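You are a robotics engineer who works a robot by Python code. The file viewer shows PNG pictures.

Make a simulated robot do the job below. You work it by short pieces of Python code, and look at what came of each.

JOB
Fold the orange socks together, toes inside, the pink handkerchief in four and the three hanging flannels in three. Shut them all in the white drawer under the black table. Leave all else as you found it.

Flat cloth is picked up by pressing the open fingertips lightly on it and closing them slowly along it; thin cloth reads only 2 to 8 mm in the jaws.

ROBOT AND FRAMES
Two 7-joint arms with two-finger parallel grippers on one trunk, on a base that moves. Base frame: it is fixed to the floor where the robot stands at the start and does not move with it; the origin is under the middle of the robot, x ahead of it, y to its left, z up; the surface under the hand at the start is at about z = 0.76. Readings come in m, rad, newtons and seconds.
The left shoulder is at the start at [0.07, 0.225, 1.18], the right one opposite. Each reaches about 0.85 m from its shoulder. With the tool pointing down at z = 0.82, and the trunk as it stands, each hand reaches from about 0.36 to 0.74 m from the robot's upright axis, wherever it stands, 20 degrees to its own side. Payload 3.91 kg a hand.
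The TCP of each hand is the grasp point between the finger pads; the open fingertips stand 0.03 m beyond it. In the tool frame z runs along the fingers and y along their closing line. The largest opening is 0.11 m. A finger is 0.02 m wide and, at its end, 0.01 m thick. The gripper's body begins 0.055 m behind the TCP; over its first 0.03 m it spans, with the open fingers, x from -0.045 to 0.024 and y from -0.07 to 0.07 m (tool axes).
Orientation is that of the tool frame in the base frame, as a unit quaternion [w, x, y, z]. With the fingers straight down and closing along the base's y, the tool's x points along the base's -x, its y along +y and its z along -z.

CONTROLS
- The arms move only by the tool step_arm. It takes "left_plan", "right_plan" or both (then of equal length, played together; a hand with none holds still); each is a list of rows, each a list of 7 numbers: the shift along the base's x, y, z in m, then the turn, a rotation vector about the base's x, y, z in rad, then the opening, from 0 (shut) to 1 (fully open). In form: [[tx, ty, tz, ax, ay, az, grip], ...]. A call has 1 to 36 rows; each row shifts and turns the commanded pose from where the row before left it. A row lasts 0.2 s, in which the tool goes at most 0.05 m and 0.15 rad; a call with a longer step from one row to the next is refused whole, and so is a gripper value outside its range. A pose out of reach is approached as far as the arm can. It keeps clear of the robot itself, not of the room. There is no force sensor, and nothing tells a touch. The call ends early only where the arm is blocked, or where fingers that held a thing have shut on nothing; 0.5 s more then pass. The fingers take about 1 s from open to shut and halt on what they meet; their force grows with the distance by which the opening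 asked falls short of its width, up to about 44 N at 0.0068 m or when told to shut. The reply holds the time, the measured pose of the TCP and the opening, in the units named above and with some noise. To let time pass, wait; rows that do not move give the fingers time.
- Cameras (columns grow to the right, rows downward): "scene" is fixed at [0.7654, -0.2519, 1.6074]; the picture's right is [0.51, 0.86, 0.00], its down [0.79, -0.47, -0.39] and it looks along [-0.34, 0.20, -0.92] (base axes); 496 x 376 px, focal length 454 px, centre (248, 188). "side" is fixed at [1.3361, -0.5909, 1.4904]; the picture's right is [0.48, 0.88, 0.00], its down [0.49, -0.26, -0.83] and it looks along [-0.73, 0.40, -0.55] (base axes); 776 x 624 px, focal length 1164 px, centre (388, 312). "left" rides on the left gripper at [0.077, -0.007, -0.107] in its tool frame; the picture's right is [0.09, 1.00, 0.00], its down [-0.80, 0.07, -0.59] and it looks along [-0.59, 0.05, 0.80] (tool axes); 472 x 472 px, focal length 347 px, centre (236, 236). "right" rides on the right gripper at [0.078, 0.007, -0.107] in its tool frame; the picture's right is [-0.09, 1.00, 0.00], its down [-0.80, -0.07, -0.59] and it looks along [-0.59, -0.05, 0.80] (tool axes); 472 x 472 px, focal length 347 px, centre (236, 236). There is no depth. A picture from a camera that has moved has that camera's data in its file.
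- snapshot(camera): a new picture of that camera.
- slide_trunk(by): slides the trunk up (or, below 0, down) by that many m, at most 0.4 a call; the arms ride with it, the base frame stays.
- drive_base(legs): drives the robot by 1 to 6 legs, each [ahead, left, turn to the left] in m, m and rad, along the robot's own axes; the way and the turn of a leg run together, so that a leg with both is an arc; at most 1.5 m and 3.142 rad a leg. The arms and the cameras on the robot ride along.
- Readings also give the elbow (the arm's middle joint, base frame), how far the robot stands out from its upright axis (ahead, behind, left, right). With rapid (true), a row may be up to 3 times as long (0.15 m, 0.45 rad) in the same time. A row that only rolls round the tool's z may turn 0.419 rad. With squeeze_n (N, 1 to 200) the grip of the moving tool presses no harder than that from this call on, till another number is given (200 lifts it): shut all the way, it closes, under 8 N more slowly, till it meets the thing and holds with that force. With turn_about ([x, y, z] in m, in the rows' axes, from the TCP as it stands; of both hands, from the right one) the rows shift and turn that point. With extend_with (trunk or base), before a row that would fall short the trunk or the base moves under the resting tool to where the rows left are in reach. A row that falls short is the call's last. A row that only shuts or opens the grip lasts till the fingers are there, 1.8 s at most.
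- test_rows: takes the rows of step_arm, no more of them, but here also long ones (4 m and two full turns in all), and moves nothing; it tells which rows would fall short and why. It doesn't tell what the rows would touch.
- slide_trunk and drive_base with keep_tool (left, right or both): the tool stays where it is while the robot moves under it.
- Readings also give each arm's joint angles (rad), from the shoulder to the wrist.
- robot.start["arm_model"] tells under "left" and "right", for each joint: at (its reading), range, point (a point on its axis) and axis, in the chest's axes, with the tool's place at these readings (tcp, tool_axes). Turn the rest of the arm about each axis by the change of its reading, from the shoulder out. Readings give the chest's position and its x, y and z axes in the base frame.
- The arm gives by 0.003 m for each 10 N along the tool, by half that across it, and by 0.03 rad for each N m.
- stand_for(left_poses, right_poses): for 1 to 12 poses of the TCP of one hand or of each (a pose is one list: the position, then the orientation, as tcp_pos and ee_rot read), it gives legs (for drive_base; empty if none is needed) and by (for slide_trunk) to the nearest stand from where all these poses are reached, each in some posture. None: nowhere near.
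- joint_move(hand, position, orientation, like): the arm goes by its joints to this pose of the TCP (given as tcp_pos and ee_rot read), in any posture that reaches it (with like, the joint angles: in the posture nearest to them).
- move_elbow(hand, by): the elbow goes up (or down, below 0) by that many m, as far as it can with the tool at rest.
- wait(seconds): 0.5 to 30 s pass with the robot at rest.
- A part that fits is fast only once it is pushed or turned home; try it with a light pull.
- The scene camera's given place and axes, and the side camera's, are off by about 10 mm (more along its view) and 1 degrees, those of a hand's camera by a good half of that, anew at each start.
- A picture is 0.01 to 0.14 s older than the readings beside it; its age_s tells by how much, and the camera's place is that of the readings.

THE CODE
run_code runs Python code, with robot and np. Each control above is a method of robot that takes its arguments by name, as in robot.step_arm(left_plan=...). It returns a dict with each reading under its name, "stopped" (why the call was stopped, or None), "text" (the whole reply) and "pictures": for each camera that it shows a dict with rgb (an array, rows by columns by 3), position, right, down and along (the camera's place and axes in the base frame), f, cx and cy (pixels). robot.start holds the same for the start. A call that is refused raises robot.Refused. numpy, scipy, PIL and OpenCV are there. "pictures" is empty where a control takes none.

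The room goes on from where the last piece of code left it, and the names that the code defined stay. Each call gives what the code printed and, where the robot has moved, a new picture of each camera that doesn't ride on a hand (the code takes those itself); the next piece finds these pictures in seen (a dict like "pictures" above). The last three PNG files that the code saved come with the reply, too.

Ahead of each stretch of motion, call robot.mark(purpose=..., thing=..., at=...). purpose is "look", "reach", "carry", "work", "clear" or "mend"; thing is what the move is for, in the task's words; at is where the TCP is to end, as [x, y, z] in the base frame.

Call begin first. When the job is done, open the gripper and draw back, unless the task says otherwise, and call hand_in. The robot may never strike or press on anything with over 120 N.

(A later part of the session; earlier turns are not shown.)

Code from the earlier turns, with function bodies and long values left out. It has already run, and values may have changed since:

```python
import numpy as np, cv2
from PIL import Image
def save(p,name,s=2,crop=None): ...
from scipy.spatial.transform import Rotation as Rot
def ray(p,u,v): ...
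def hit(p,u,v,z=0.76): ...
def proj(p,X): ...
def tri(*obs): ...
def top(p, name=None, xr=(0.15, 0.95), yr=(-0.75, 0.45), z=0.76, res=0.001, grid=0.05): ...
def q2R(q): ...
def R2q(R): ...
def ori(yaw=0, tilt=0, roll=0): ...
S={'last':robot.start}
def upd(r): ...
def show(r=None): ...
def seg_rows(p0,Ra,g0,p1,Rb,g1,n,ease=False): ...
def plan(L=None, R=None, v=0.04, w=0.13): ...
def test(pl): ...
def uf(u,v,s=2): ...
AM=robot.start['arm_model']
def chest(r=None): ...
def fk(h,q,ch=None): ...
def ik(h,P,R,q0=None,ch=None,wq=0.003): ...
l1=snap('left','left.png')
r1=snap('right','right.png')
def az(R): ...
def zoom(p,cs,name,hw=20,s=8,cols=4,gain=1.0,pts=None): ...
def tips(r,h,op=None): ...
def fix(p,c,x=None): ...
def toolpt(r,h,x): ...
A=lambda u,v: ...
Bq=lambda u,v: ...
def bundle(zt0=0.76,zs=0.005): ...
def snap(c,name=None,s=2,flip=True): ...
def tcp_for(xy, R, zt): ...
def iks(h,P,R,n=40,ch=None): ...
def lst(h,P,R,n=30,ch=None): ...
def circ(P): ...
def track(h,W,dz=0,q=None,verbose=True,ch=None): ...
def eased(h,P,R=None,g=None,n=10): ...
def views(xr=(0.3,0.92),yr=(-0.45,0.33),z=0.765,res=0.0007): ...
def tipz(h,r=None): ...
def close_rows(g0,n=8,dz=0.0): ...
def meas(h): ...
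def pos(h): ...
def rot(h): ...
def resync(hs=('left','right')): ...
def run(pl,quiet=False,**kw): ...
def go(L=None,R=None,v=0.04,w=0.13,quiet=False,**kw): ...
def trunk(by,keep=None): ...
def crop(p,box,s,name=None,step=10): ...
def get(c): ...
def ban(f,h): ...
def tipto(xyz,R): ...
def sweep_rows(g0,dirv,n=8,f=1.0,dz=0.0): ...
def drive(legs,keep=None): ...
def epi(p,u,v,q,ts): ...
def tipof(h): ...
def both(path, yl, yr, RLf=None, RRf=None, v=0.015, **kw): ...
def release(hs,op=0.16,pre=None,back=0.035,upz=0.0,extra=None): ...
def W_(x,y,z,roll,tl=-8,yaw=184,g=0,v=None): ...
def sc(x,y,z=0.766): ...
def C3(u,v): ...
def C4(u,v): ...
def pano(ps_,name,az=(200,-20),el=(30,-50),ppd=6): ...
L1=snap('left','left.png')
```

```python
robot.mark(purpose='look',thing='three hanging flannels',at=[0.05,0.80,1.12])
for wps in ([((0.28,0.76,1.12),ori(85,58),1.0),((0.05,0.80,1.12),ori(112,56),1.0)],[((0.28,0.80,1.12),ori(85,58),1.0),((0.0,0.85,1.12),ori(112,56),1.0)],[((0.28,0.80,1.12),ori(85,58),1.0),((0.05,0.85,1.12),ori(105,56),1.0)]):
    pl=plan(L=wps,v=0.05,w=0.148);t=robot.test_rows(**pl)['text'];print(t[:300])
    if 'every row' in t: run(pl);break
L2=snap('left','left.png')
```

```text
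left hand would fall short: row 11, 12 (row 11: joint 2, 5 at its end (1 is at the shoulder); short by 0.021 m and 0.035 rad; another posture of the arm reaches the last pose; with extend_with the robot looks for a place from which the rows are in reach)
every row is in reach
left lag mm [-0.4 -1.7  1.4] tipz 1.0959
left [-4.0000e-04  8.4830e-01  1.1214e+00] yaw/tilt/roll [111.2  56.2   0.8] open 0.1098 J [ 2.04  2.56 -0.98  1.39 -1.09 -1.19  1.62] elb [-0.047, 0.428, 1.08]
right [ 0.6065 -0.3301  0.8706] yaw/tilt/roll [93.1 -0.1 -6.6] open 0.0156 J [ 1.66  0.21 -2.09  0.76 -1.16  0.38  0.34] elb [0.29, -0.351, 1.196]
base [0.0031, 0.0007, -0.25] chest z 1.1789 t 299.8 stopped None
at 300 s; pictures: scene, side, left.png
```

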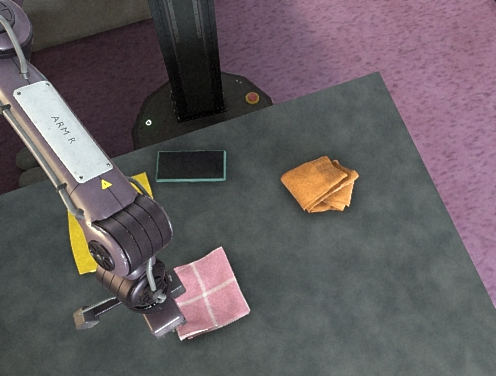

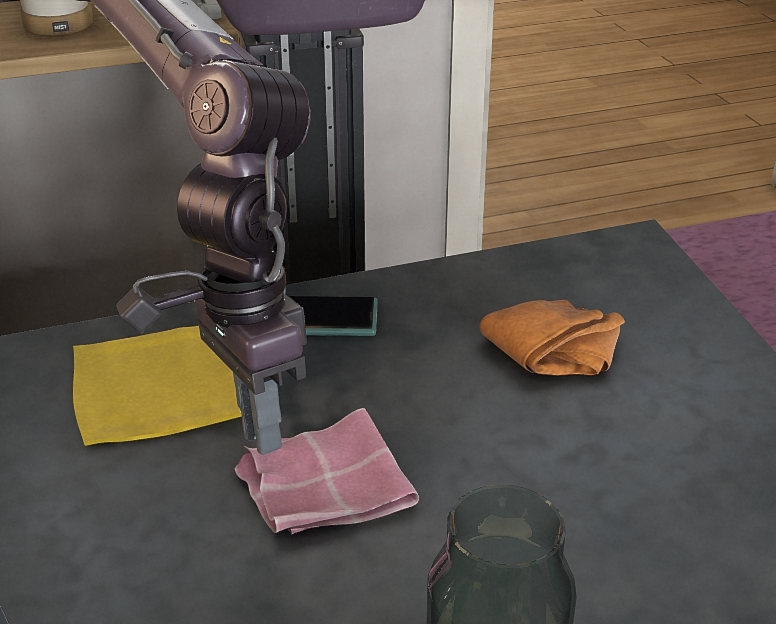

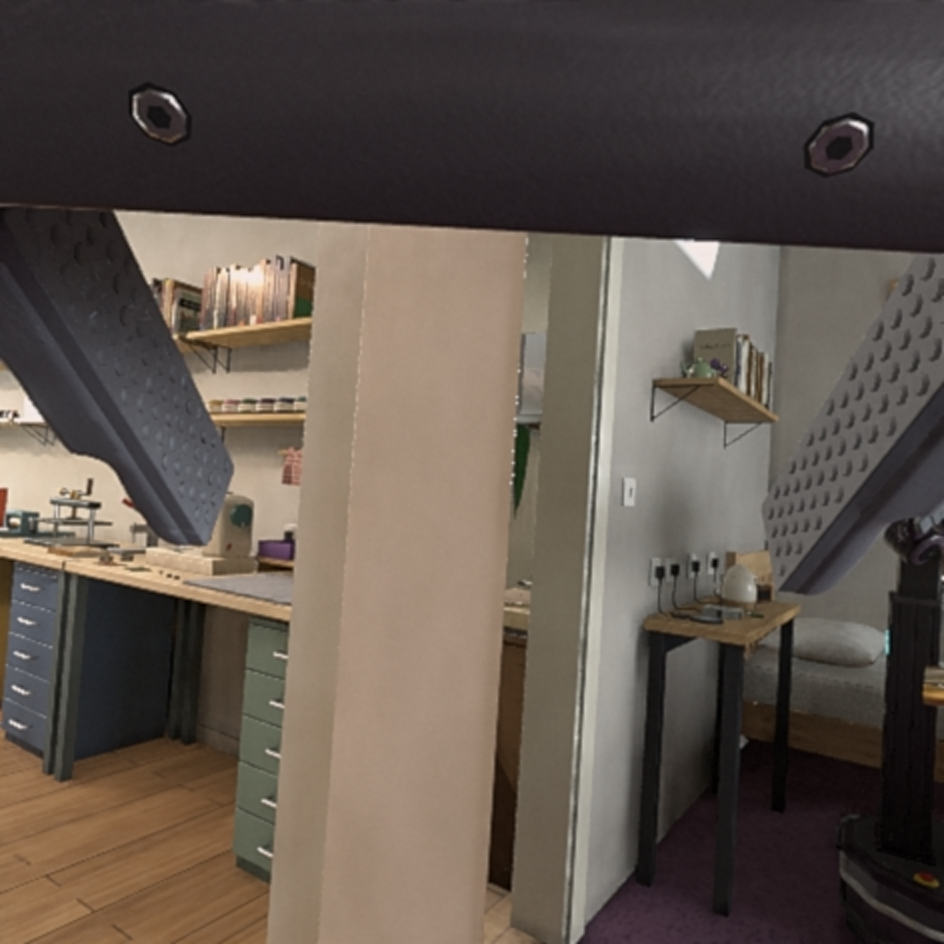

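```python
pics={}
def scan(n,o,d=0):
    if isinstance(o,dict):
        if 'rgb' in o and 'along' in o: pics[n]=o
        elif d<3:
            for k,v in o.items(): scan(n+'.'+str(k),v,d+1)
    elif isinstance(o,(list,tuple)) and d<3 and len(o)<200:
        for i,v in enumerate(o): scan(n+'[%d]'%i,v,d+1)
for k,v in list(globals().items()):
    if k not in('pics','__builtins__'): scan(k,v)
scan('start',robot.start)
for k,p in pics.items():
    a=np.array(p['along'])
    if p['rgb'].shape[0]==472: print(k,np.round(p['position'],2),'az',round(np.degrees(np.arctan2(a[1],a[0]))),'el',round(np.degrees(np.arcsin(a[2]))))
import os;print(os.getcwd(),os.listdir('.'))
```

```text
p_left [0.42 0.05 1.04] az 5 el -54
p_right [ 0.34 -0.38  1.09] az -5 el -53
l1 [0.42 0.14 1.18] az 3 el -14
r1 [ 0.4  -0.38  1.2 ] az -53 el -21
st.pictures.right [ 0.34 -0.38  1.09] az -5 el -53
st.pictures.left [0.42 0.05 1.04] az 5 el -54
KN[0][1] [0.42 0.05 1.04] az 5 el -54
KN[1][1] [0.42 0.05 1.04] az 5 el -54
KN[2][1] [0.42 0.05 1.04] az 5 el -54
KN[3][1] [0.42 0.05 1.04] az 5 el -54
KN[4][1] [ 0.34 -0.38  1.09] az -5 el -53
KN[5][1] [ 0.34 -0.38  1.09] az -5 el -53
KN[6][1] [ 0.34 -0.38  1.09] az -5 el -53
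KN[7][1] [ 0.34 -0.38  1.09] az -5 el -53
LN[0][1] [0.42 0.05 1.04] az 5 el -54
LN[1][1] [0.42 0.05 1.04] az 5 el -54
LN[2][1] [ 0.34 -0.38  1.09] az -5 el -53
LN[3][1] [ 0.34 -0.38  1.09] az -5 el -53
rr2 [ 0.55 -0.17  1.  ] az 4 el -32
r1f [ 0.4  -0.37  1.2 ] az -53 el -22
prf [ 0.34 -0.38  1.09] az -4 el -54
rr3 [ 0.59 -0.29  1.09] az 48 el -54
rr4 [ 0.59 -0.29  1.06] az 48 el -54
rr5 [ 0.4  -0.49  1.06] az -57 el -54
rr6 [ 0.35 -0.57  1.11] az -57 el -54
l2 [ 0.42 -0.    0.9 ] az 5 el -39
r2 [0.6  0.07 0.99] az 163 el -51
rh [ 0.62 -0.07  0.96] az -175 el -66
lh [0.63 0.01 0.98] az -64 el -36
pr [ 0.59 -0.41  0.98] az 80 el -53
pl_ [0.46 0.27 1.  ] az -56 el -44
L1 [0.45 0.49 1.08] az 53 el 4
L2 [0.04 0.74 1.11] az 115 el 2
start.pictures.right [ 0.34 -0.38  1.09] az -5 el -53
start.pictures.left [0.42 0.05 1.04] az 5 el -54
/workdir/runs/start0 ['now.json', '.link', '.new', '.mark', 'c.png', 'scene.png', 't3.png', '.shown', 'z3.png', 'z1.png', 't2.png', 'printed.txt', 'left.png', 'pics', 'z2.png', 'r0.png', 't1.png', 'side.png', 'right.png']
at 300 s; pictures: none, as the robot has not moved
```

```python
pano([l1,r1,L1,L2],'t1.png',az=(160,30),el=(20,-50),ppd=10)
pano([l1,r1,L1,L2,p_left,p_right],'t2.png',az=(50,-100),el=(20,-70),ppd=10)
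```

```text
at 300 s; pictures: t1.png, t2.png
```

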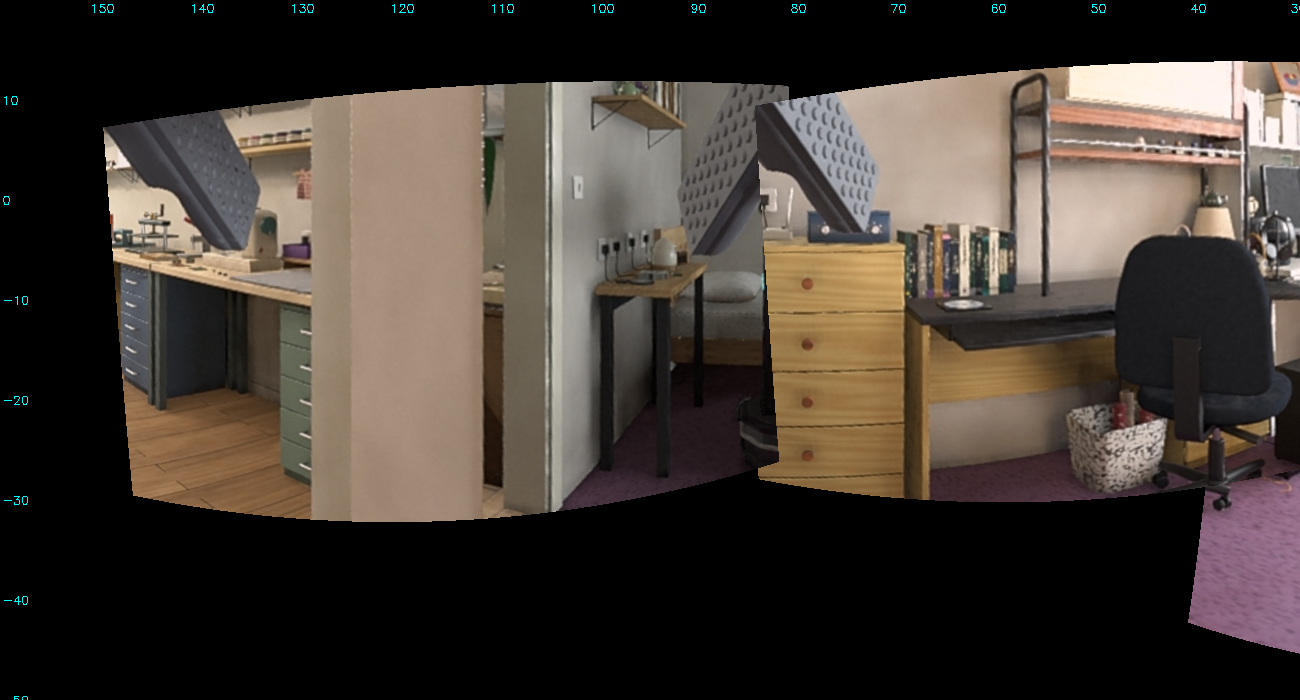

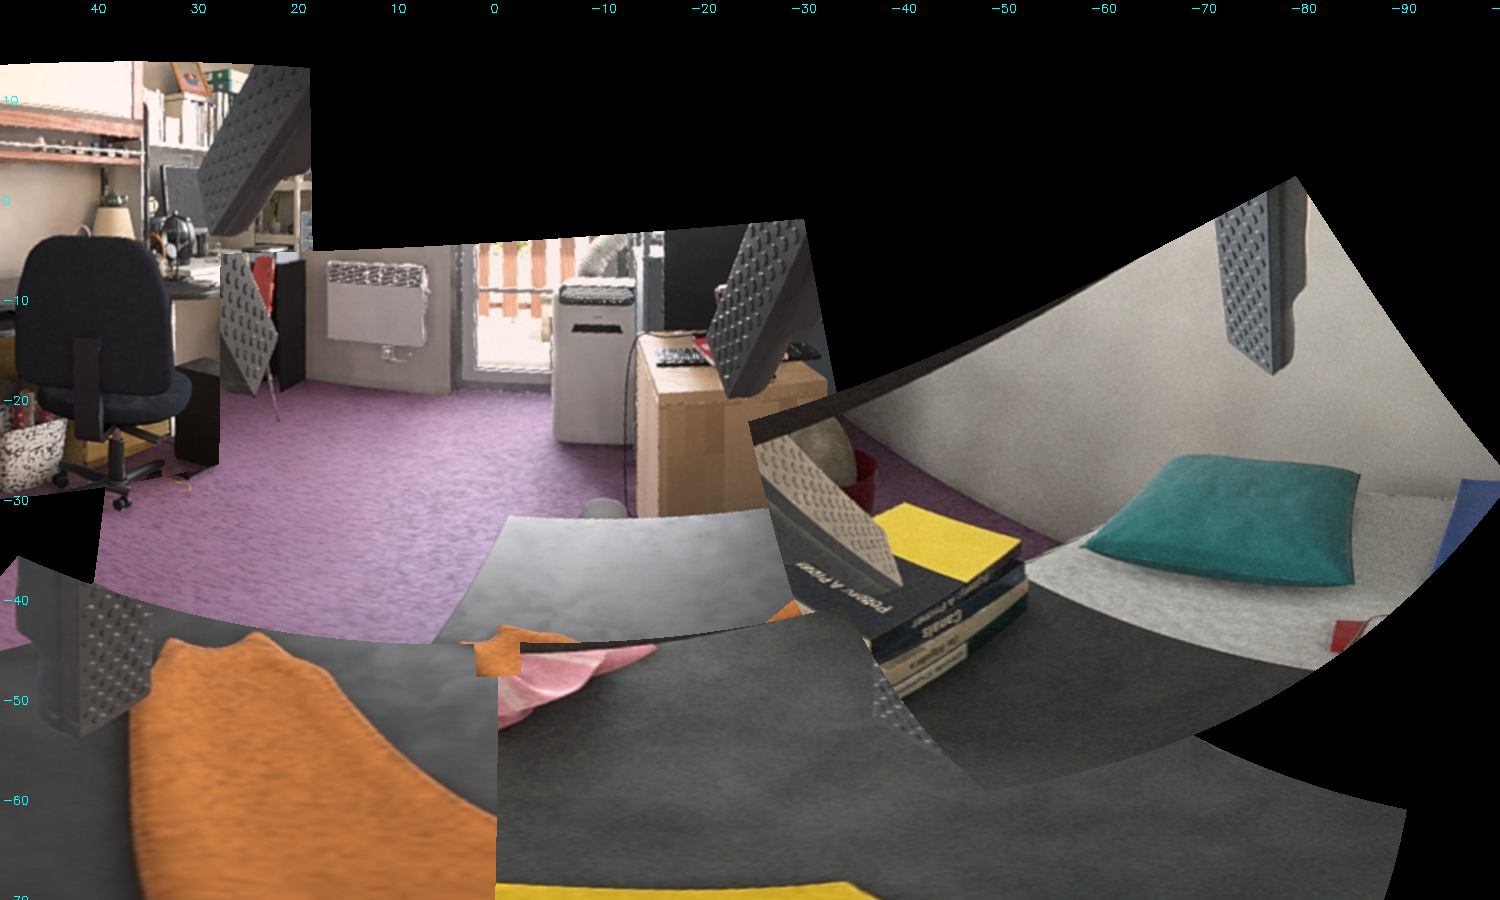

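```python
im=np.ascontiguousarray(L2['rgb'][::-1,::-1])
Image.fromarray(im[110:472,0:170]).resize((170*4,362*4),Image.LANCZOS).save('t1.png')
Image.fromarray((np.clip((im[110:472,240:472]/255.)**0.7,0,1)*255).astype(np.uint8)).resize((232*4,362*4),Image.LANCZOS).save('t2.png')
pd_=snap('side');crop(pd_,(440,0,776,300),3,'c.png',50)
for nm,uv in [('door jamb floor R (mirror)',(585,935)),('green unit',(240,868)),('blue unit',(60,780))]:
    print(nm,hit(L2,*uf(*uv),0).round(2))
for uv in [(482,249),(670,228),(775,211),(774,185),(500,10),(770,10)]: print(uv,hit(pd_,*uv,0).round(2))
```

```text
door jamb floor R (mirror) [-0.4   2.57  0.  ]
green unit [-1.36  2.35  0.  ]
blue unit [-2.31  2.45  0.  ]
(482, 249) [-0.76  0.78  0.  ]
(670, 228) [-0.63  1.26  0.  ]
(775, 211) [-0.57  1.56  0.  ]
(774, 185) [-0.68  1.67  0.  ]
(500, 10) [-2.22  1.75  0.  ]
(770, 10) [-1.75  2.64  0.  ]
at 300 s; pictures: t1.png, t2.png, c.png
```

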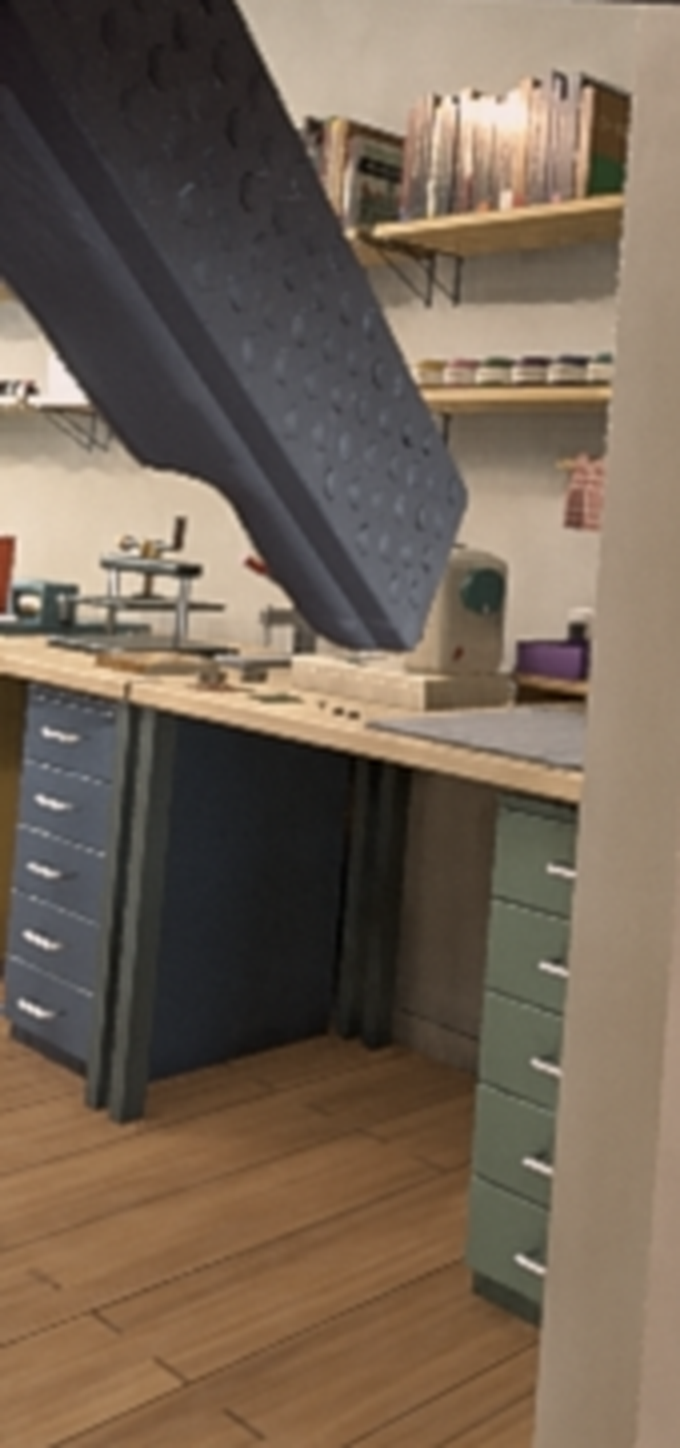

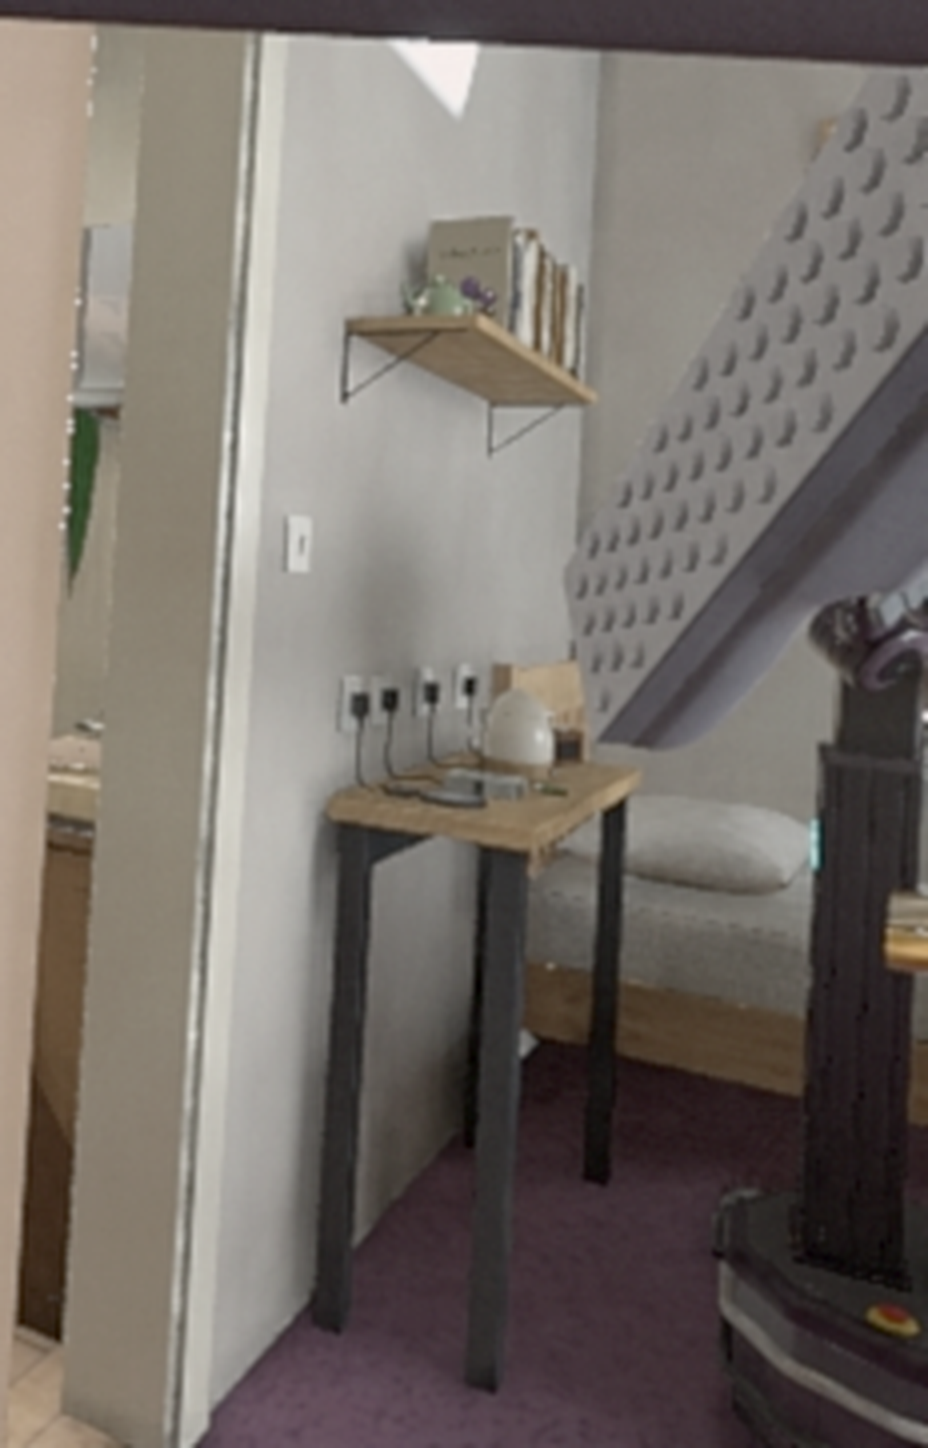

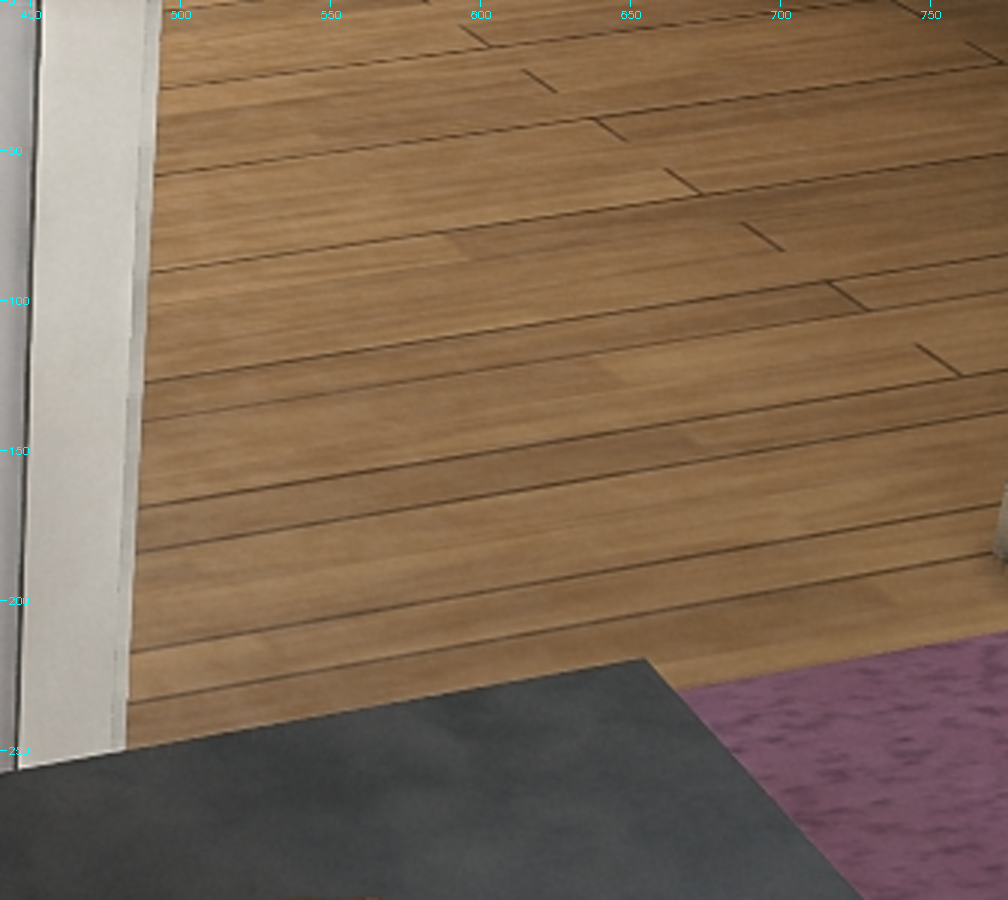

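```python
for h in ('left','right'):
    print(h,np.round(AM[h]['range'],2).tolist());print(np.round(AM[h]['point'],3).tolist());print(np.round(AM[h]['axis'],2).tolist())
def bframe():
    x,y,a=S['last']['robot x, y, heading'];return np.array([x,y,0]),Rot.from_euler('z',a)
def B2W(p): o,Rb=bframe();return o+Rb.apply(p)
def W2B(p): o,Rb=bframe();return Rb.inv().apply(np.array(p)-o)
def orib(yaw,tilt=0,roll=0): return ori(yaw+np.degrees(S['last']['robot x, y, heading'][2]),tilt,roll)
def sols(h,P,R,n=40,ch=None):
    rg=np.array(AM[h]['range']);out=[];rs=np.random.RandomState(0)
    for i in range(n):
        q,e=ik(h,P,R,q0=rs.uniform(rg[:,0],rg[:,1]),ch=ch,wq=0.0005)
        if e<0.002: out.append(q)
    return out
for h,P,R in [('left',B2W([0.52,0.17,1.05]),orib(0,55)),('right',B2W([0.52,-0.17,1.05]),orib(0,55)),('right',B2W([0.52,-0.17,1.05]),orib(180,-55))]:
    print(h)
    for q in sols(h,P,R,14):
        pts=fk(h,q)[2];print(q.round(2),'elbow',W2B(pts[3]).round(2),'wrist',W2B(pts[5]).round(2))
```

```text
left [[-1.15, 2.97], [-0.4, 2.57], [-2.57, 2.57], [0.03, 2.51], [-1.47, 1.47], [-2.01, 2.01], [-3.0, 3.0]]
[[0.065, 0.157, 0.0], [0.065, 0.227, 0.0], [0.146, 0.256, 0.026], [0.344, 0.305, 0.082], [0.469, 0.055, 0.023], [0.489, 0.062, -0.049], [0.49, 0.062, -0.104]]
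[[0.0, -1.0, 0.0], [-0.3, 0.0, 0.95], [-0.9, -0.32, -0.29], [0.18, 0.31, -0.93], [-0.91, -0.31, -0.28], [-0.32, 0.95, -0.0], [-0.01, 0.0, 1.0]]
right [[-1.15, 2.97], [-0.4, 2.57], [-2.57, 2.57], [0.03, 2.51], [-1.47, 1.47], [-2.01, 2.01], [-3.0, 3.0]]
[[0.065, -0.153, 0.001], [0.065, -0.223, 0.001], [0.081, -0.297, 0.05], [0.137, -0.467, 0.162], [0.384, -0.362, 0.064], [0.405, -0.388, -0.003], [0.406, -0.388, -0.058]]
[[0.0, -1.0, 0.0], [-0.95, 0.0, 0.3], [0.17, -0.82, 0.55], [0.08, 0.57, 0.82], [0.55, -0.71, 0.44], [0.79, 0.62, 0.01], [0.01, 0.0, -1.0]]
left
[ 0.25  0.31 -0.35  2.31  0.25 -1.56  0.21] elbow [0.16 0.31 0.9 ] wrist [0.36 0.17 1.16]
[ 1.89  0.93 -1.73  2.25 -1.25 -0.72  2.81] elbow [0.25 0.46 1.24] wrist [0.36 0.17 1.16]
[ 0.35  0.42 -0.52  2.3   0.7  -1.58 -0.05] elbow [0.18 0.34 0.92] wrist [0.36 0.17 1.16]
[ 0.22  0.14 -0.15  2.31 -0.35 -1.56  0.56] elbow [0.15 0.27 0.89] wrist [0.36 0.17 1.16]
[ 0.28 -0.1   0.07  2.27 -1.07 -1.61  0.96] elbow [0.17 0.2  0.9 ] wrist [0.36 0.17 1.16]
[ 0.25  0.31 -0.35  2.31  0.24 -1.56  0.21] elbow [0.16 0.31 0.9 ] wrist [0.36 0.17 1.16]
[ 0.22  0.22 -0.23  2.32 -0.1  -1.55  0.41] elbow [0.15 0.29 0.9 ] wrist [0.36 0.17 1.16]
[ 0.34  0.41 -0.51  2.3   0.67 -1.57 -0.03] elbow [0.17 0.34 0.92] wrist [0.36 0.17 1.16]
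right
[ 0.23  0.29 -0.32  2.32  0.25 -1.55  0.18] elbow [ 0.15 -0.3   0.9 ] wrist [ 0.36 -0.17  1.16]
[ 1.87  0.96 -1.71  2.26 -1.24 -0.72  2.78] elbow [ 0.25 -0.46  1.23] wrist [ 0.36 -0.17  1.16]
[ 0.33  0.4  -0.49  2.3   0.71 -1.57 -0.08] elbow [ 0.17 -0.33  0.92] wrist [ 0.36 -0.17  1.16]
[ 0.2   0.12 -0.12  2.32 -0.36 -1.55  0.53] elbow [ 0.14 -0.26  0.89] wrist [ 0.36 -0.17  1.16]
[ 0.28 -0.12  0.1   2.28 -1.09 -1.61  0.94] elbow [ 0.17 -0.19  0.9 ] wrist [ 0.36 -0.17  1.16]
[ 0.23  0.29 -0.32  2.32  0.25 -1.55  0.18] elbow [ 0.15 -0.3   0.9 ] wrist [ 0.36 -0.17  1.16]
[ 0.2   0.2  -0.2   2.32 -0.1  -1.55  0.38] elbow [ 0.14 -0.28  0.9 ] wrist [ 0.36 -0.17  1.16]
[ 0.32  0.39 -0.48  2.3   0.68 -1.57 -0.07] elbow [ 0.17 -0.33  0.92] wrist [ 0.36 -0.17  1.16]
right
[ 1.43  0.95 -1.22  2.24 -1.45 -0.82 -0.44] elbow [ 0.26 -0.45  1.16] wrist [ 0.36 -0.17  1.16]
[-0.57  2.55  0.62  2.3  -0.77 -0.53 -0.11] elbow [ 0.22 -0.38  1.39] wrist [ 0.36 -0.17  1.16]
[ 1.44  0.95 -1.23  2.24 -1.44 -0.82 -0.44] elbow [ 0.26 -0.45  1.16] wrist [ 0.36 -0.17  1.16]
[ 1.43  0.95 -1.22  2.24 -1.45 -0.82 -0.44] elbow [ 0.26 -0.45  1.16] wrist [ 0.36 -0.17  1.16]
[ 0.35 -0.29  0.22  2.24 -1.45 -1.68 -2.04] elbow [ 0.18 -0.14  0.92] wrist [ 0.36 -0.17  1.16]
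[ 1.43  0.95 -1.22  2.24 -1.45 -0.82 -0.44] elbow [ 0.26 -0.45  1.16] wrist [ 0.36 -0.17  1.16]
[ 0.37  0.43 -0.55  2.29  0.85 -1.58  2.98] elbow [ 0.18 -0.34  0.93] wrist [ 0.36 -0.17  1.16]
[ 0.22  0.03 -0.02  2.3  -0.68 -1.57 -2.42] elbow [ 0.15 -0.23  0.89] wrist [ 0.36 -0.17  1.16]
[ 1.43  0.95 -1.22  2.24 -1.45 -0.82 -0.44] elbow [ 0.26 -0.45  1.16] wrist [ 0.36 -0.17  1.16]
[ 0.26 -0.08  0.07  2.28 -0.99 -1.59 -2.25] elbow [ 0.16 -0.2   0.9 ] wrist [ 0.36 -0.17  1.16]
at 300 s; pictures: none, as the robot has not moved
```

```python
for P,Rr in [([0.66,-0.18,1.08],orib(180,-90)),([0.68,-0.18,1.05],orib(180,-85)),([0.70,-0.16,1.10],orib(180,-92)),([0.62,-0.16,1.0],orib(180,-70))]:
    wps=[(B2W([0.66,-0.17,0.96]),orib(135,-25,-15),1.0),(B2W(P),Rr,1.0)]
    pl=plan(R=wps,v=0.05,w=0.148);print(len(pl['right_plan']),robot.test_rows(**pl)['text'][:300])
    q=track('right',[(w[0],w[1]) for w in wps],verbose=False);pts=fk('right',q)[2];print(q.round(2),W2B(pts[3]).round(2),B2W(P).round(2))
```

```text
14 every row is in reach
[ 1.89  0.82 -2.32  1.89  0.47 -1.   -1.47] [ 0.27 -0.43  1.23] [ 0.6  -0.34  1.08]
13 every row is in reach
[ 1.89  0.76 -2.32  1.8   0.25 -0.95 -1.25] [ 0.29 -0.42  1.24] [ 0.62 -0.34  1.05]
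14 every row is in reach
[ 1.93  0.68 -2.32  1.74  0.31 -0.99 -1.26] [ 0.3  -0.4   1.25] [ 0.64 -0.33  1.1 ]
12 every row is in reach
[ 1.99  0.73 -2.32  1.98 -0.33 -0.95 -0.76] [ 0.28 -0.41  1.26] [ 0.56 -0.31  1.  ]
at 300 s; pictures: scene, side
```

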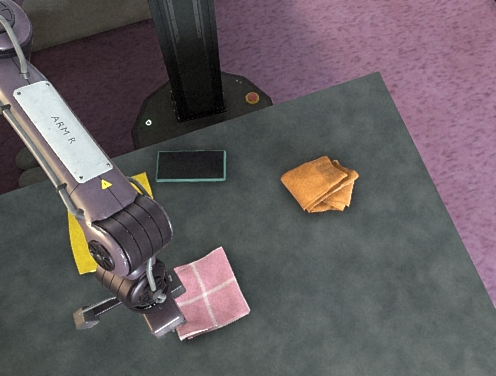

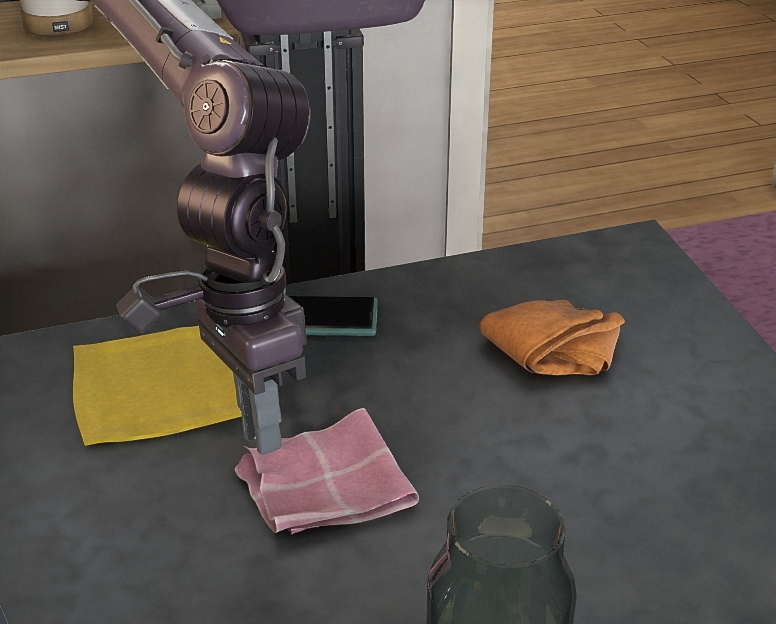

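```python
def selfm(h,P,R,q,dirn=-1,n=40,ch=None,pr=True):
    rg=np.array(AM[h]['range']);q=np.array(q);out=[]
    prev=None
    for k in range(n):
        def F(q):
            p,r,_=fk(h,q,ch);return np.r_[p-P,0.3*(r*R.inv()).as_rotvec()]
        J=np.array([(F(q+1e-5*np.eye(7)[i])-F(q))/1e-5 for i in range(7)]).T
        v=np.linalg.svd(J)[2][-1]
        if prev is None:
            dz=fk(h,q+0.01*v,ch)[2][3][2]-fk(h,q,ch)[2][3][2]
            if dz*dirn<0: v=-v
        elif v@prev<0: v=-v
        prev=v;qn=q+0.12*v
        for _ in range(3): qn=qn-np.linalg.pinv(J)@F(qn)
        if np.minimum(qn-rg[:,0],rg[:,1]-qn).min()<0.03: break
        q=qn;out.append(q)
    if pr:
        for q in out[::5]+out[-1:]: print('   ',q.round(2),W2B(fk(h,q,ch)[2][3]).round(2))
    return out
for P,Rr in [([0.62,-0.18,1.08],orib(180,-90)),([0.58,-0.16,1.12],orib(180,-90))]:
    wps=[(B2W([0.66,-0.17,0.96]),orib(135,-25,-15),1.0),(B2W(P),Rr,1.0)]
    q=track('right',[(w[0],w[1]) for w in wps],verbose=False);print('R',q.round(2));selfm('right',B2W(P),Rr,q)
for P,Rr in [([0.60,0.18,1.12],orib(0,58)),([0.60,0.18,1.15],orib(0,80))]:
    wps=[(B2W([0.1,0.78,1.12]),orib(95,58)),(B2W([0.4,0.6,1.12]),orib(55,58)),(B2W([0.55,0.4,1.12]),orib(25,58)),(B2W(P),Rr)]
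    q=track('left',wps,verbose=False);print('L',q.round(2),W2B(fk('left',q)[2][3]).round(2));selfm('left',B2W(P),Rr,q)
```

```text
R [ 1.85  0.9  -2.32  2.02  0.65 -1.04 -1.69]
    [ 1.78  0.93 -2.25  2.02  0.66 -1.02 -1.75] [ 0.26 -0.45  1.21]
    [ 1.42  1.   -1.85  2.02  0.68 -0.95 -1.99] [ 0.24 -0.46  1.15]
    [ 1.05  0.98 -1.43  2.02  0.66 -0.89 -2.2 ] [ 0.23 -0.46  1.09]
    [ 0.7   0.88 -1.02  2.03  0.61 -0.82 -2.41] [ 0.21 -0.44  1.03]
    [ 0.41  0.66 -0.65  2.03  0.51 -0.74 -2.67] [ 0.18 -0.4   0.96]
    [ 0.25  0.39 -0.41  2.04  0.39 -0.68 -2.91] [ 0.15 -0.33  0.91]
R [ 1.99  0.94 -2.32  2.2   0.54 -1.16 -1.64]
    [ 1.93  0.96 -2.27  2.2   0.57 -1.15 -1.71] [ 0.24 -0.46  1.23]
    [ 1.57  1.02 -1.92  2.19  0.69 -1.1  -2.01] [ 0.24 -0.47  1.17]
    [ 1.19  1.01 -1.53  2.19  0.73 -1.05 -2.26] [ 0.23 -0.47  1.12]
    [ 0.82  0.92 -1.13  2.19  0.73 -0.99 -2.49] [ 0.22 -0.45  1.05]
    [ 0.5   0.71 -0.77  2.19  0.68 -0.91 -2.76] [ 0.19 -0.41  0.98]
    [ 0.35  0.53 -0.59  2.19  0.62 -0.85 -2.94] [ 0.17 -0.36  0.94]
L [ 2.15  0.84 -1.92  1.99 -1.04 -0.52  2.62] [0.25 0.44 1.29]
    [ 2.09  0.85 -1.84  1.98 -1.08 -0.54  2.6 ] [0.25 0.44 1.28]
    [ 1.74  0.88 -1.41  1.96 -1.25 -0.66  2.49] [0.27 0.45 1.22]
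    [ 1.4   0.81 -0.99  1.93 -1.42 -0.81  2.38] [0.28 0.43 1.15]
    [ 1.4   0.81 -0.99  1.93 -1.42 -0.81  2.38] [0.28 0.43 1.15]
L [ 2.2   0.93 -2.11  2.14 -0.59 -0.93  2.4 ] [0.23 0.46 1.28]
    [ 2.13  0.96 -2.03  2.14 -0.6  -0.94  2.35] [0.23 0.46 1.27]
    [ 1.76  1.04 -1.63  2.14 -0.6  -1.    2.12] [0.23 0.48 1.21]
    [ 1.37  1.04 -1.22  2.14 -0.58 -1.04  1.9 ] [0.23 0.48 1.15]
    [ 1.01  0.96 -0.85  2.14 -0.5  -1.09  1.63] [0.23 0.47 1.09]
    [ 0.72  0.81 -0.57  2.15 -0.35 -1.13  1.25] [0.22 0.44 1.03]
    [ 0.54  0.6  -0.41  2.15 -0.1  -1.16  0.81] [0.21 0.39 0.97]
    [ 0.45  0.38 -0.34  2.15  0.17 -1.15  0.34] [0.2  0.33 0.93]
    [ 0.39  0.11 -0.28  2.15  0.41 -1.12 -0.13] [0.2  0.25 0.91]
    [ 0.37 -0.14 -0.21  2.14  0.55 -1.07 -0.51] [0.19 0.18 0.91]
at 300 s; pictures: none, as the robot has not moved
```

```python
def fwd(az,el=0,rc=0):
    # tool pointing along world azimuth az, elevation el; rc=0 camera on top, +90 camera on the left, 180 below
    return Rot.from_euler('z',az,degrees=True)*Rot.from_euler('y',-el,degrees=True)*Rot.from_euler('x',-rc,degrees=True)*ori(180,-90)
print(fwd(0,0,90).apply([[1,0,0],[0,0,1]]).round(2))
def hd(): return np.degrees(S['last']['robot x, y, heading'][2])
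def legs_to(path,start=None):
    x,y,a=start if start is not None else S['last']['robot x, y, heading'];out=[]
    for X,Y,A in path:
        w=np.radians(A)-a;w=(w+np.pi)%(2*np.pi)-np.pi
        d=np.array([[np.cos(a),np.sin(a)],[-np.sin(a),np.cos(a)]])@[X-x,Y-y]
        V=np.eye(2) if abs(w)<1e-5 else np.array([[np.sin(w),-(1-np.cos(w))],[1-np.cos(w),np.sin(w)]])/w
        v=np.linalg.solve(V,d);out.append([v[0],v[1],w]);x,y,a=X,Y,a+w
    return out
robot.mark(purpose='clear',thing='pink handkerchief',at=[float(x) for x in B2W([0.62,-0.18,1.08])])
go(R=[(B2W([0.66,-0.17,0.96]),orib(130,-22,-18),1.0),(B2W([0.62,-0.18,1.08]),fwd(hd(),0,-22),1.0)],v=0.05,w=0.148)
pr=snap('right','right.png',flip=False);RA=pr
print(legs_to([(-0.12,0.15,70)]))
```

```text
[[ 0.  1.  0.]
 [ 1. -0.  0.]]
right lag mm [-0.1 -0.3 -0.2] tipz 1.0464
left [-3.0000e-04  8.4850e-01  1.1212e+00] yaw/tilt/roll [111.2  56.2   0.8] open 0.1098 J [ 2.04  2.56 -0.99  1.39 -1.09 -1.19  1.62] elb [-0.048, 0.428, 1.081]
right [ 0.5592 -0.3274  1.0798] yaw/tilt/roll [ 75.5 -68.1 -90.1] open 0.1098 J [ 2.06  0.78 -2.56  2.04  0.61 -1.1  -1.08] elb [0.159, -0.482, 1.27]
base [0.0031, 0.0006, -0.25] chest z 1.1807 t 303.8 stopped None
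[[np.float64(-0.04285192857858883), np.float64(0.20785172871527025), np.float64(1.471730476396031)]]
at 304 s; pictures: scene, side, right.png
```

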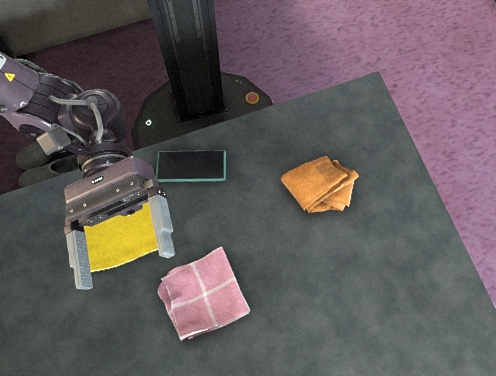

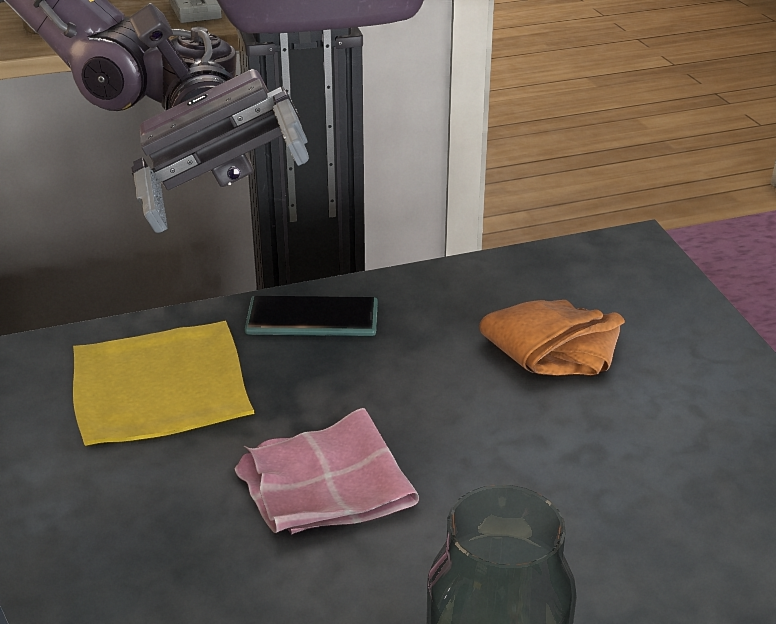

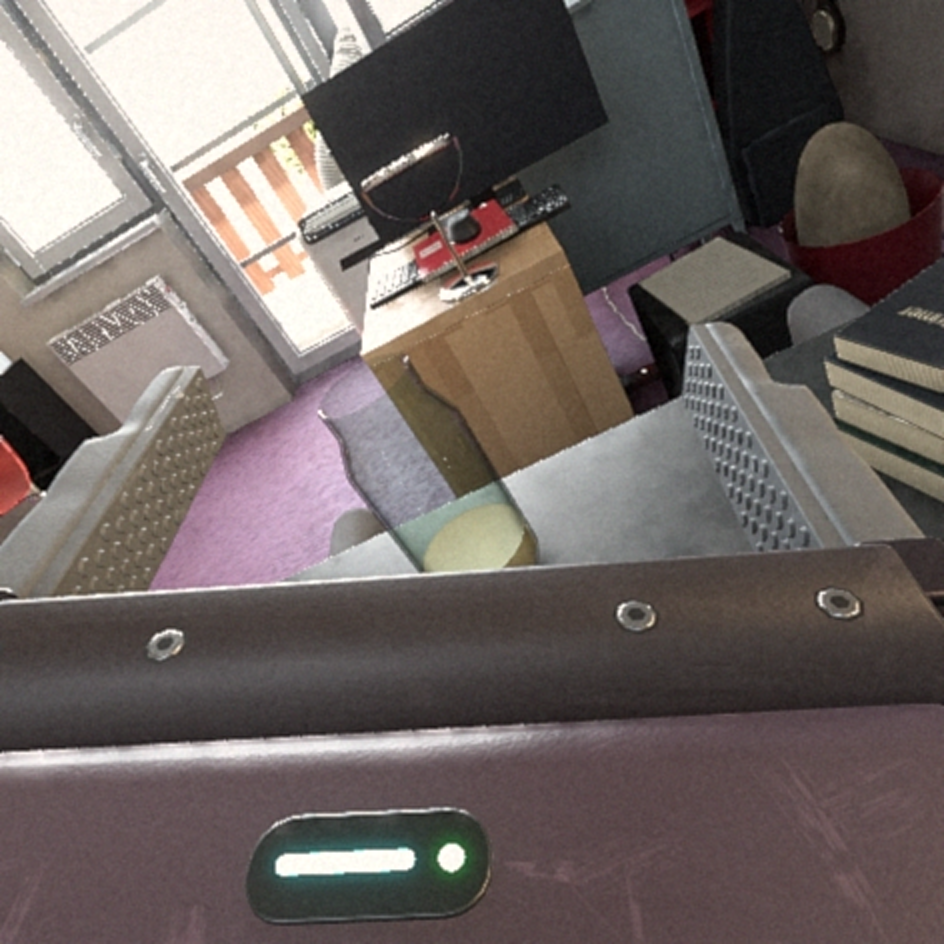

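```python
robot.mark(purpose='look',thing='three hanging flannels',at=[0.0,0.848,1.121])
r=drive(legs_to([(-0.12,0.15,72)]),keep='left')
RB=snap('right','right.png',flip=False)
for h in('left','right'): print(h,W2B(meas(h)[0]).round(3),W2B(S['last'][h+'_elbow']).round(3))
```

```text
left [3.0000e-04 8.4890e-01 1.1218e+00] yaw/tilt/roll [111.8  55.9   0.6] open 0.1098 J [ 2.38  2.35 -1.1   1.54 -1.42 -1.44  1.8 ] elb [-0.04, 0.48, 1.043]
right [ 0.6067 -0.2008  1.0802] yaw/tilt/roll [ 85.6 -68.1 -89.9] open 0.1098 J [ 2.06  0.78 -2.56  2.04  0.61 -1.1  -1.08] elb [0.239, -0.423, 1.27]
base [0.001, 0.0253, -0.072] chest z 1.1807 t 306.2 stopped None
stands out [0.65, 0.26, 0.88, 0.51]
left [-0.06   0.821  1.122] [-0.074  0.451  1.043]
right [ 0.62  -0.182  1.08 ] [ 0.27 -0.43  1.27]
at 306 s; pictures: scene, side, right.png
```

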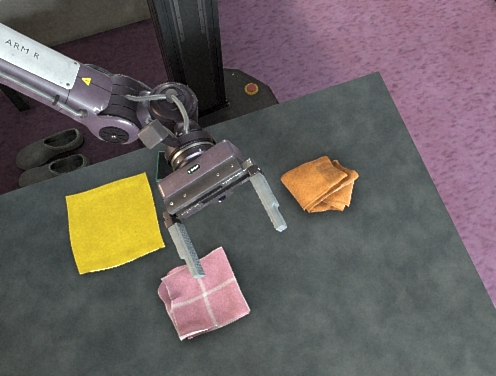

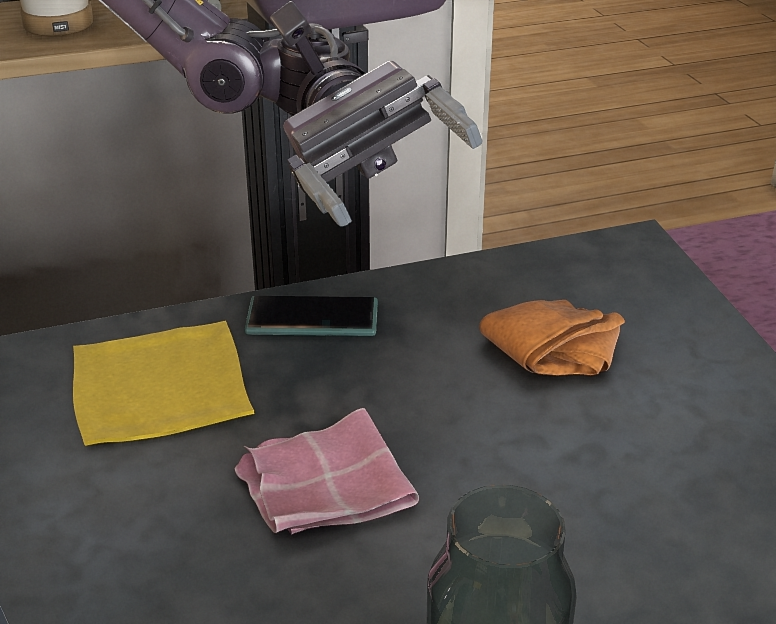

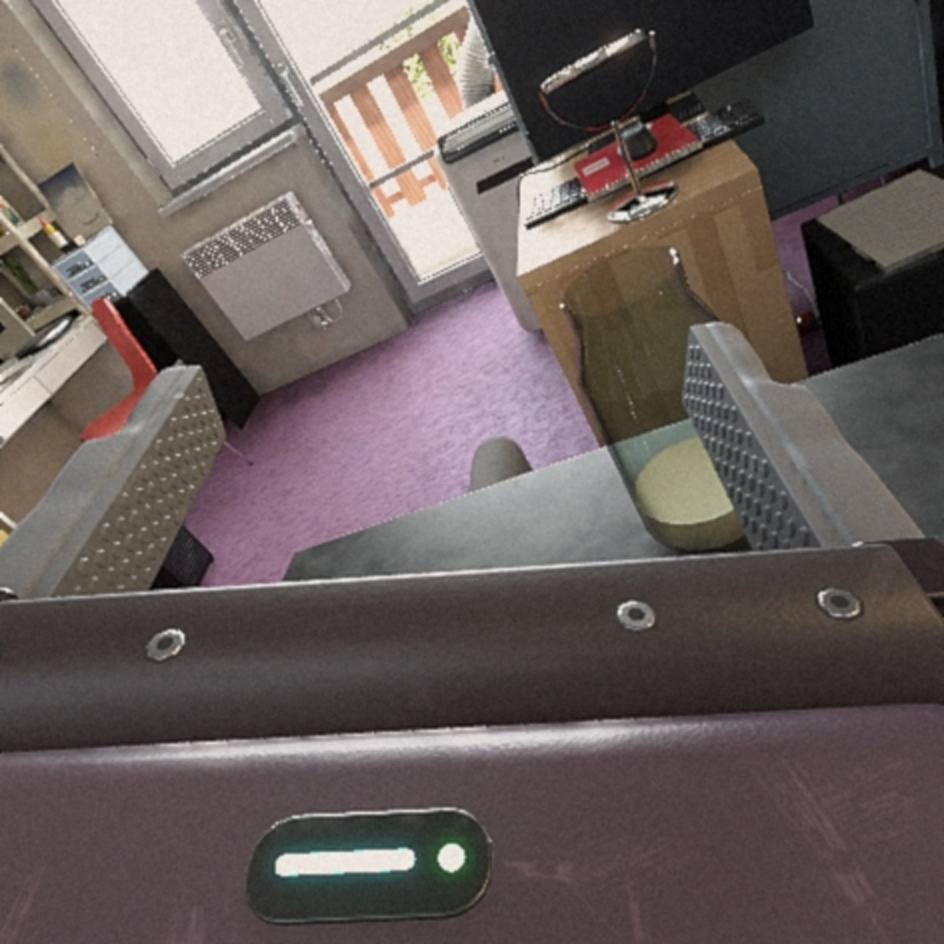

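```python
print(r['text'][-400:])
wps=[(B2W([0.25,0.72,1.12]),orib(75,66),1.0),(B2W([0.5,0.48,1.12]),orib(38,74),1.0),(B2W([0.62,0.18,1.12]),orib(0,78),1.0)]
pl=plan(L=wps,v=0.05,w=0.148);t=robot.test_rows(**pl)['text'];print(len(pl['left_plan']),t[:300])
if 'every row' in t:
    robot.mark(purpose='look',thing='three hanging flannels',at=[float(x) for x in B2W([0.62,0.18,1.12])])
    run(pl)
    for h in('left','right'): selfm(h,*meas(h),S['last'][h+'_joint angles'])
```

```text
_opening: 0.1098
right_joint angles: [2.063, 0.784, -2.557, 2.042, 0.607, -1.105, -1.082]
right_elbow: [0.239, -0.423, 1.27]
trunk travel left (down, up): [-0.676, 0.264]
robot x, y, heading: [0.001, 0.0253, -0.072]
stands out: [0.65, 0.26, 0.88, 0.51]
chest position: [0.0018, 0.0263, 1.1807]
chest axes: [[0.9973, -0.0741, -0.0019], [0.0741, 0.9973, -0.0015], [0.002, 0.0014, 1.0]]
cut short: leg 1
21 left hand would fall short: row 6, 7, 14, 15, 16, 17, 18, 19, 20, 21 (row 6: joint 1, 2 at its end (1 is at the shoulder); short by 0.01 m and 0.035 rad; another posture of the arm reaches the last pose; with extend_with the robot looks for a place from which the rows are in reach)
at 306 s; pictures: scene, side
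```

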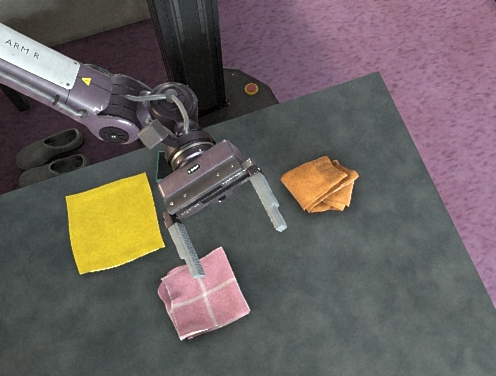

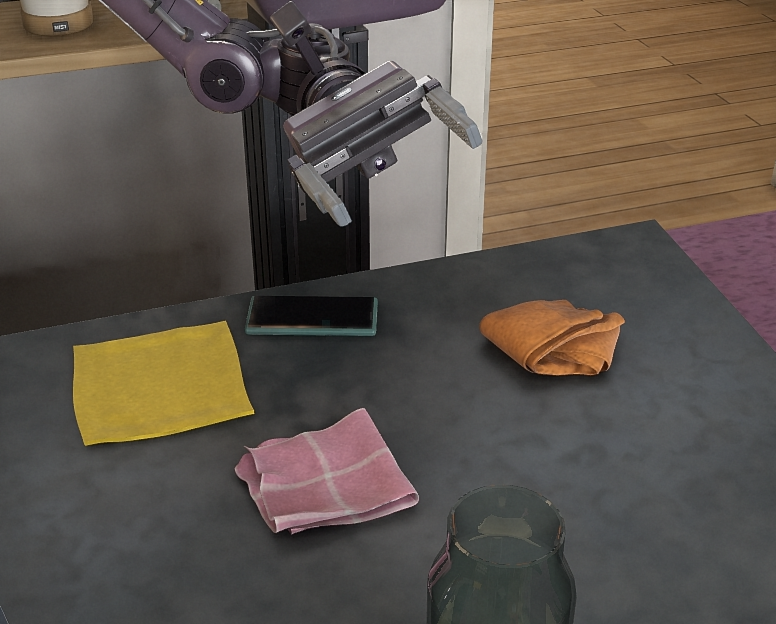

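```python
PT=B2W([0.60,0.19,1.14]);RT=orib(0,80)
qT,e=ik('left',PT,RT,q0=[0.42,0.2,-0.3,2.15,0.3,-1.13,0.1]);print(qT.round(2),e,W2B(fk('left',qT)[2][3]).round(2))
q0=np.array(S['last']['left_joint angles'])
P0=meas('left')[0];u=(PT-P0)/np.linalg.norm(PT-P0)
for s in np.linspace(0,1,11):
    P,Rr,pts=fk('left',q0+(qT-q0)*s);d=P-P0
    print(round(s,1),P.round(2),'dev',np.linalg.norm(d-(d@u)*u).round(2),'elb',pts[3].round(2),'z axis',Rr.apply([0,0,1]).round(2))
```

```text
[ 0.35  0.21 -0.25  2.16  0.25 -1.1   0.09] 1.3754373049940234e-05 [0.19 0.29 0.91]
0.0 [-0.    0.85  1.12] dev 0.0 elb [-0.04  0.48  1.04] z axis [-0.32  0.76 -0.56]
0.1 [0.09 0.85 1.27] dev 0.17 elb [-0.02  0.52  1.1 ] z axis [-0.21  0.93 -0.3 ]
0.2 [0.23 0.81 1.38] dev 0.29 elb [0.02 0.54 1.16] z axis [-0.01  1.   -0.07]
0.3 [0.37 0.72 1.43] dev 0.36 elb [0.08 0.55 1.19] z axis [0.26 0.96 0.09]
0.4 [0.5  0.61 1.43] dev 0.37 elb [0.14 0.54 1.19] z axis [0.53 0.83 0.16]
0.5 [0.59 0.48 1.4 ] dev 0.32 elb [0.2  0.52 1.18] z axis [0.76 0.64 0.15]
0.6 [0.64 0.36 1.34] dev 0.25 elb [0.25 0.49 1.13] z axis [0.91 0.41 0.09]
0.7 [0.65 0.27 1.28] dev 0.17 elb [0.28 0.45 1.08] z axis [0.98 0.2  0.01]
0.8 [0.65 0.2  1.24] dev 0.11 elb [0.28 0.41 1.02] z axis [ 1.    0.04 -0.05]
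0.9 [0.63 0.17 1.19] dev 0.05 elb [0.25 0.35 0.96] z axis [ 0.99 -0.05 -0.11]
1.0 [0.61 0.17 1.14] dev 0.0 elb [0.21 0.3  0.91] z axis [ 0.98 -0.07 -0.17]
at 306 s; pictures: none, as the robot has not moved
```

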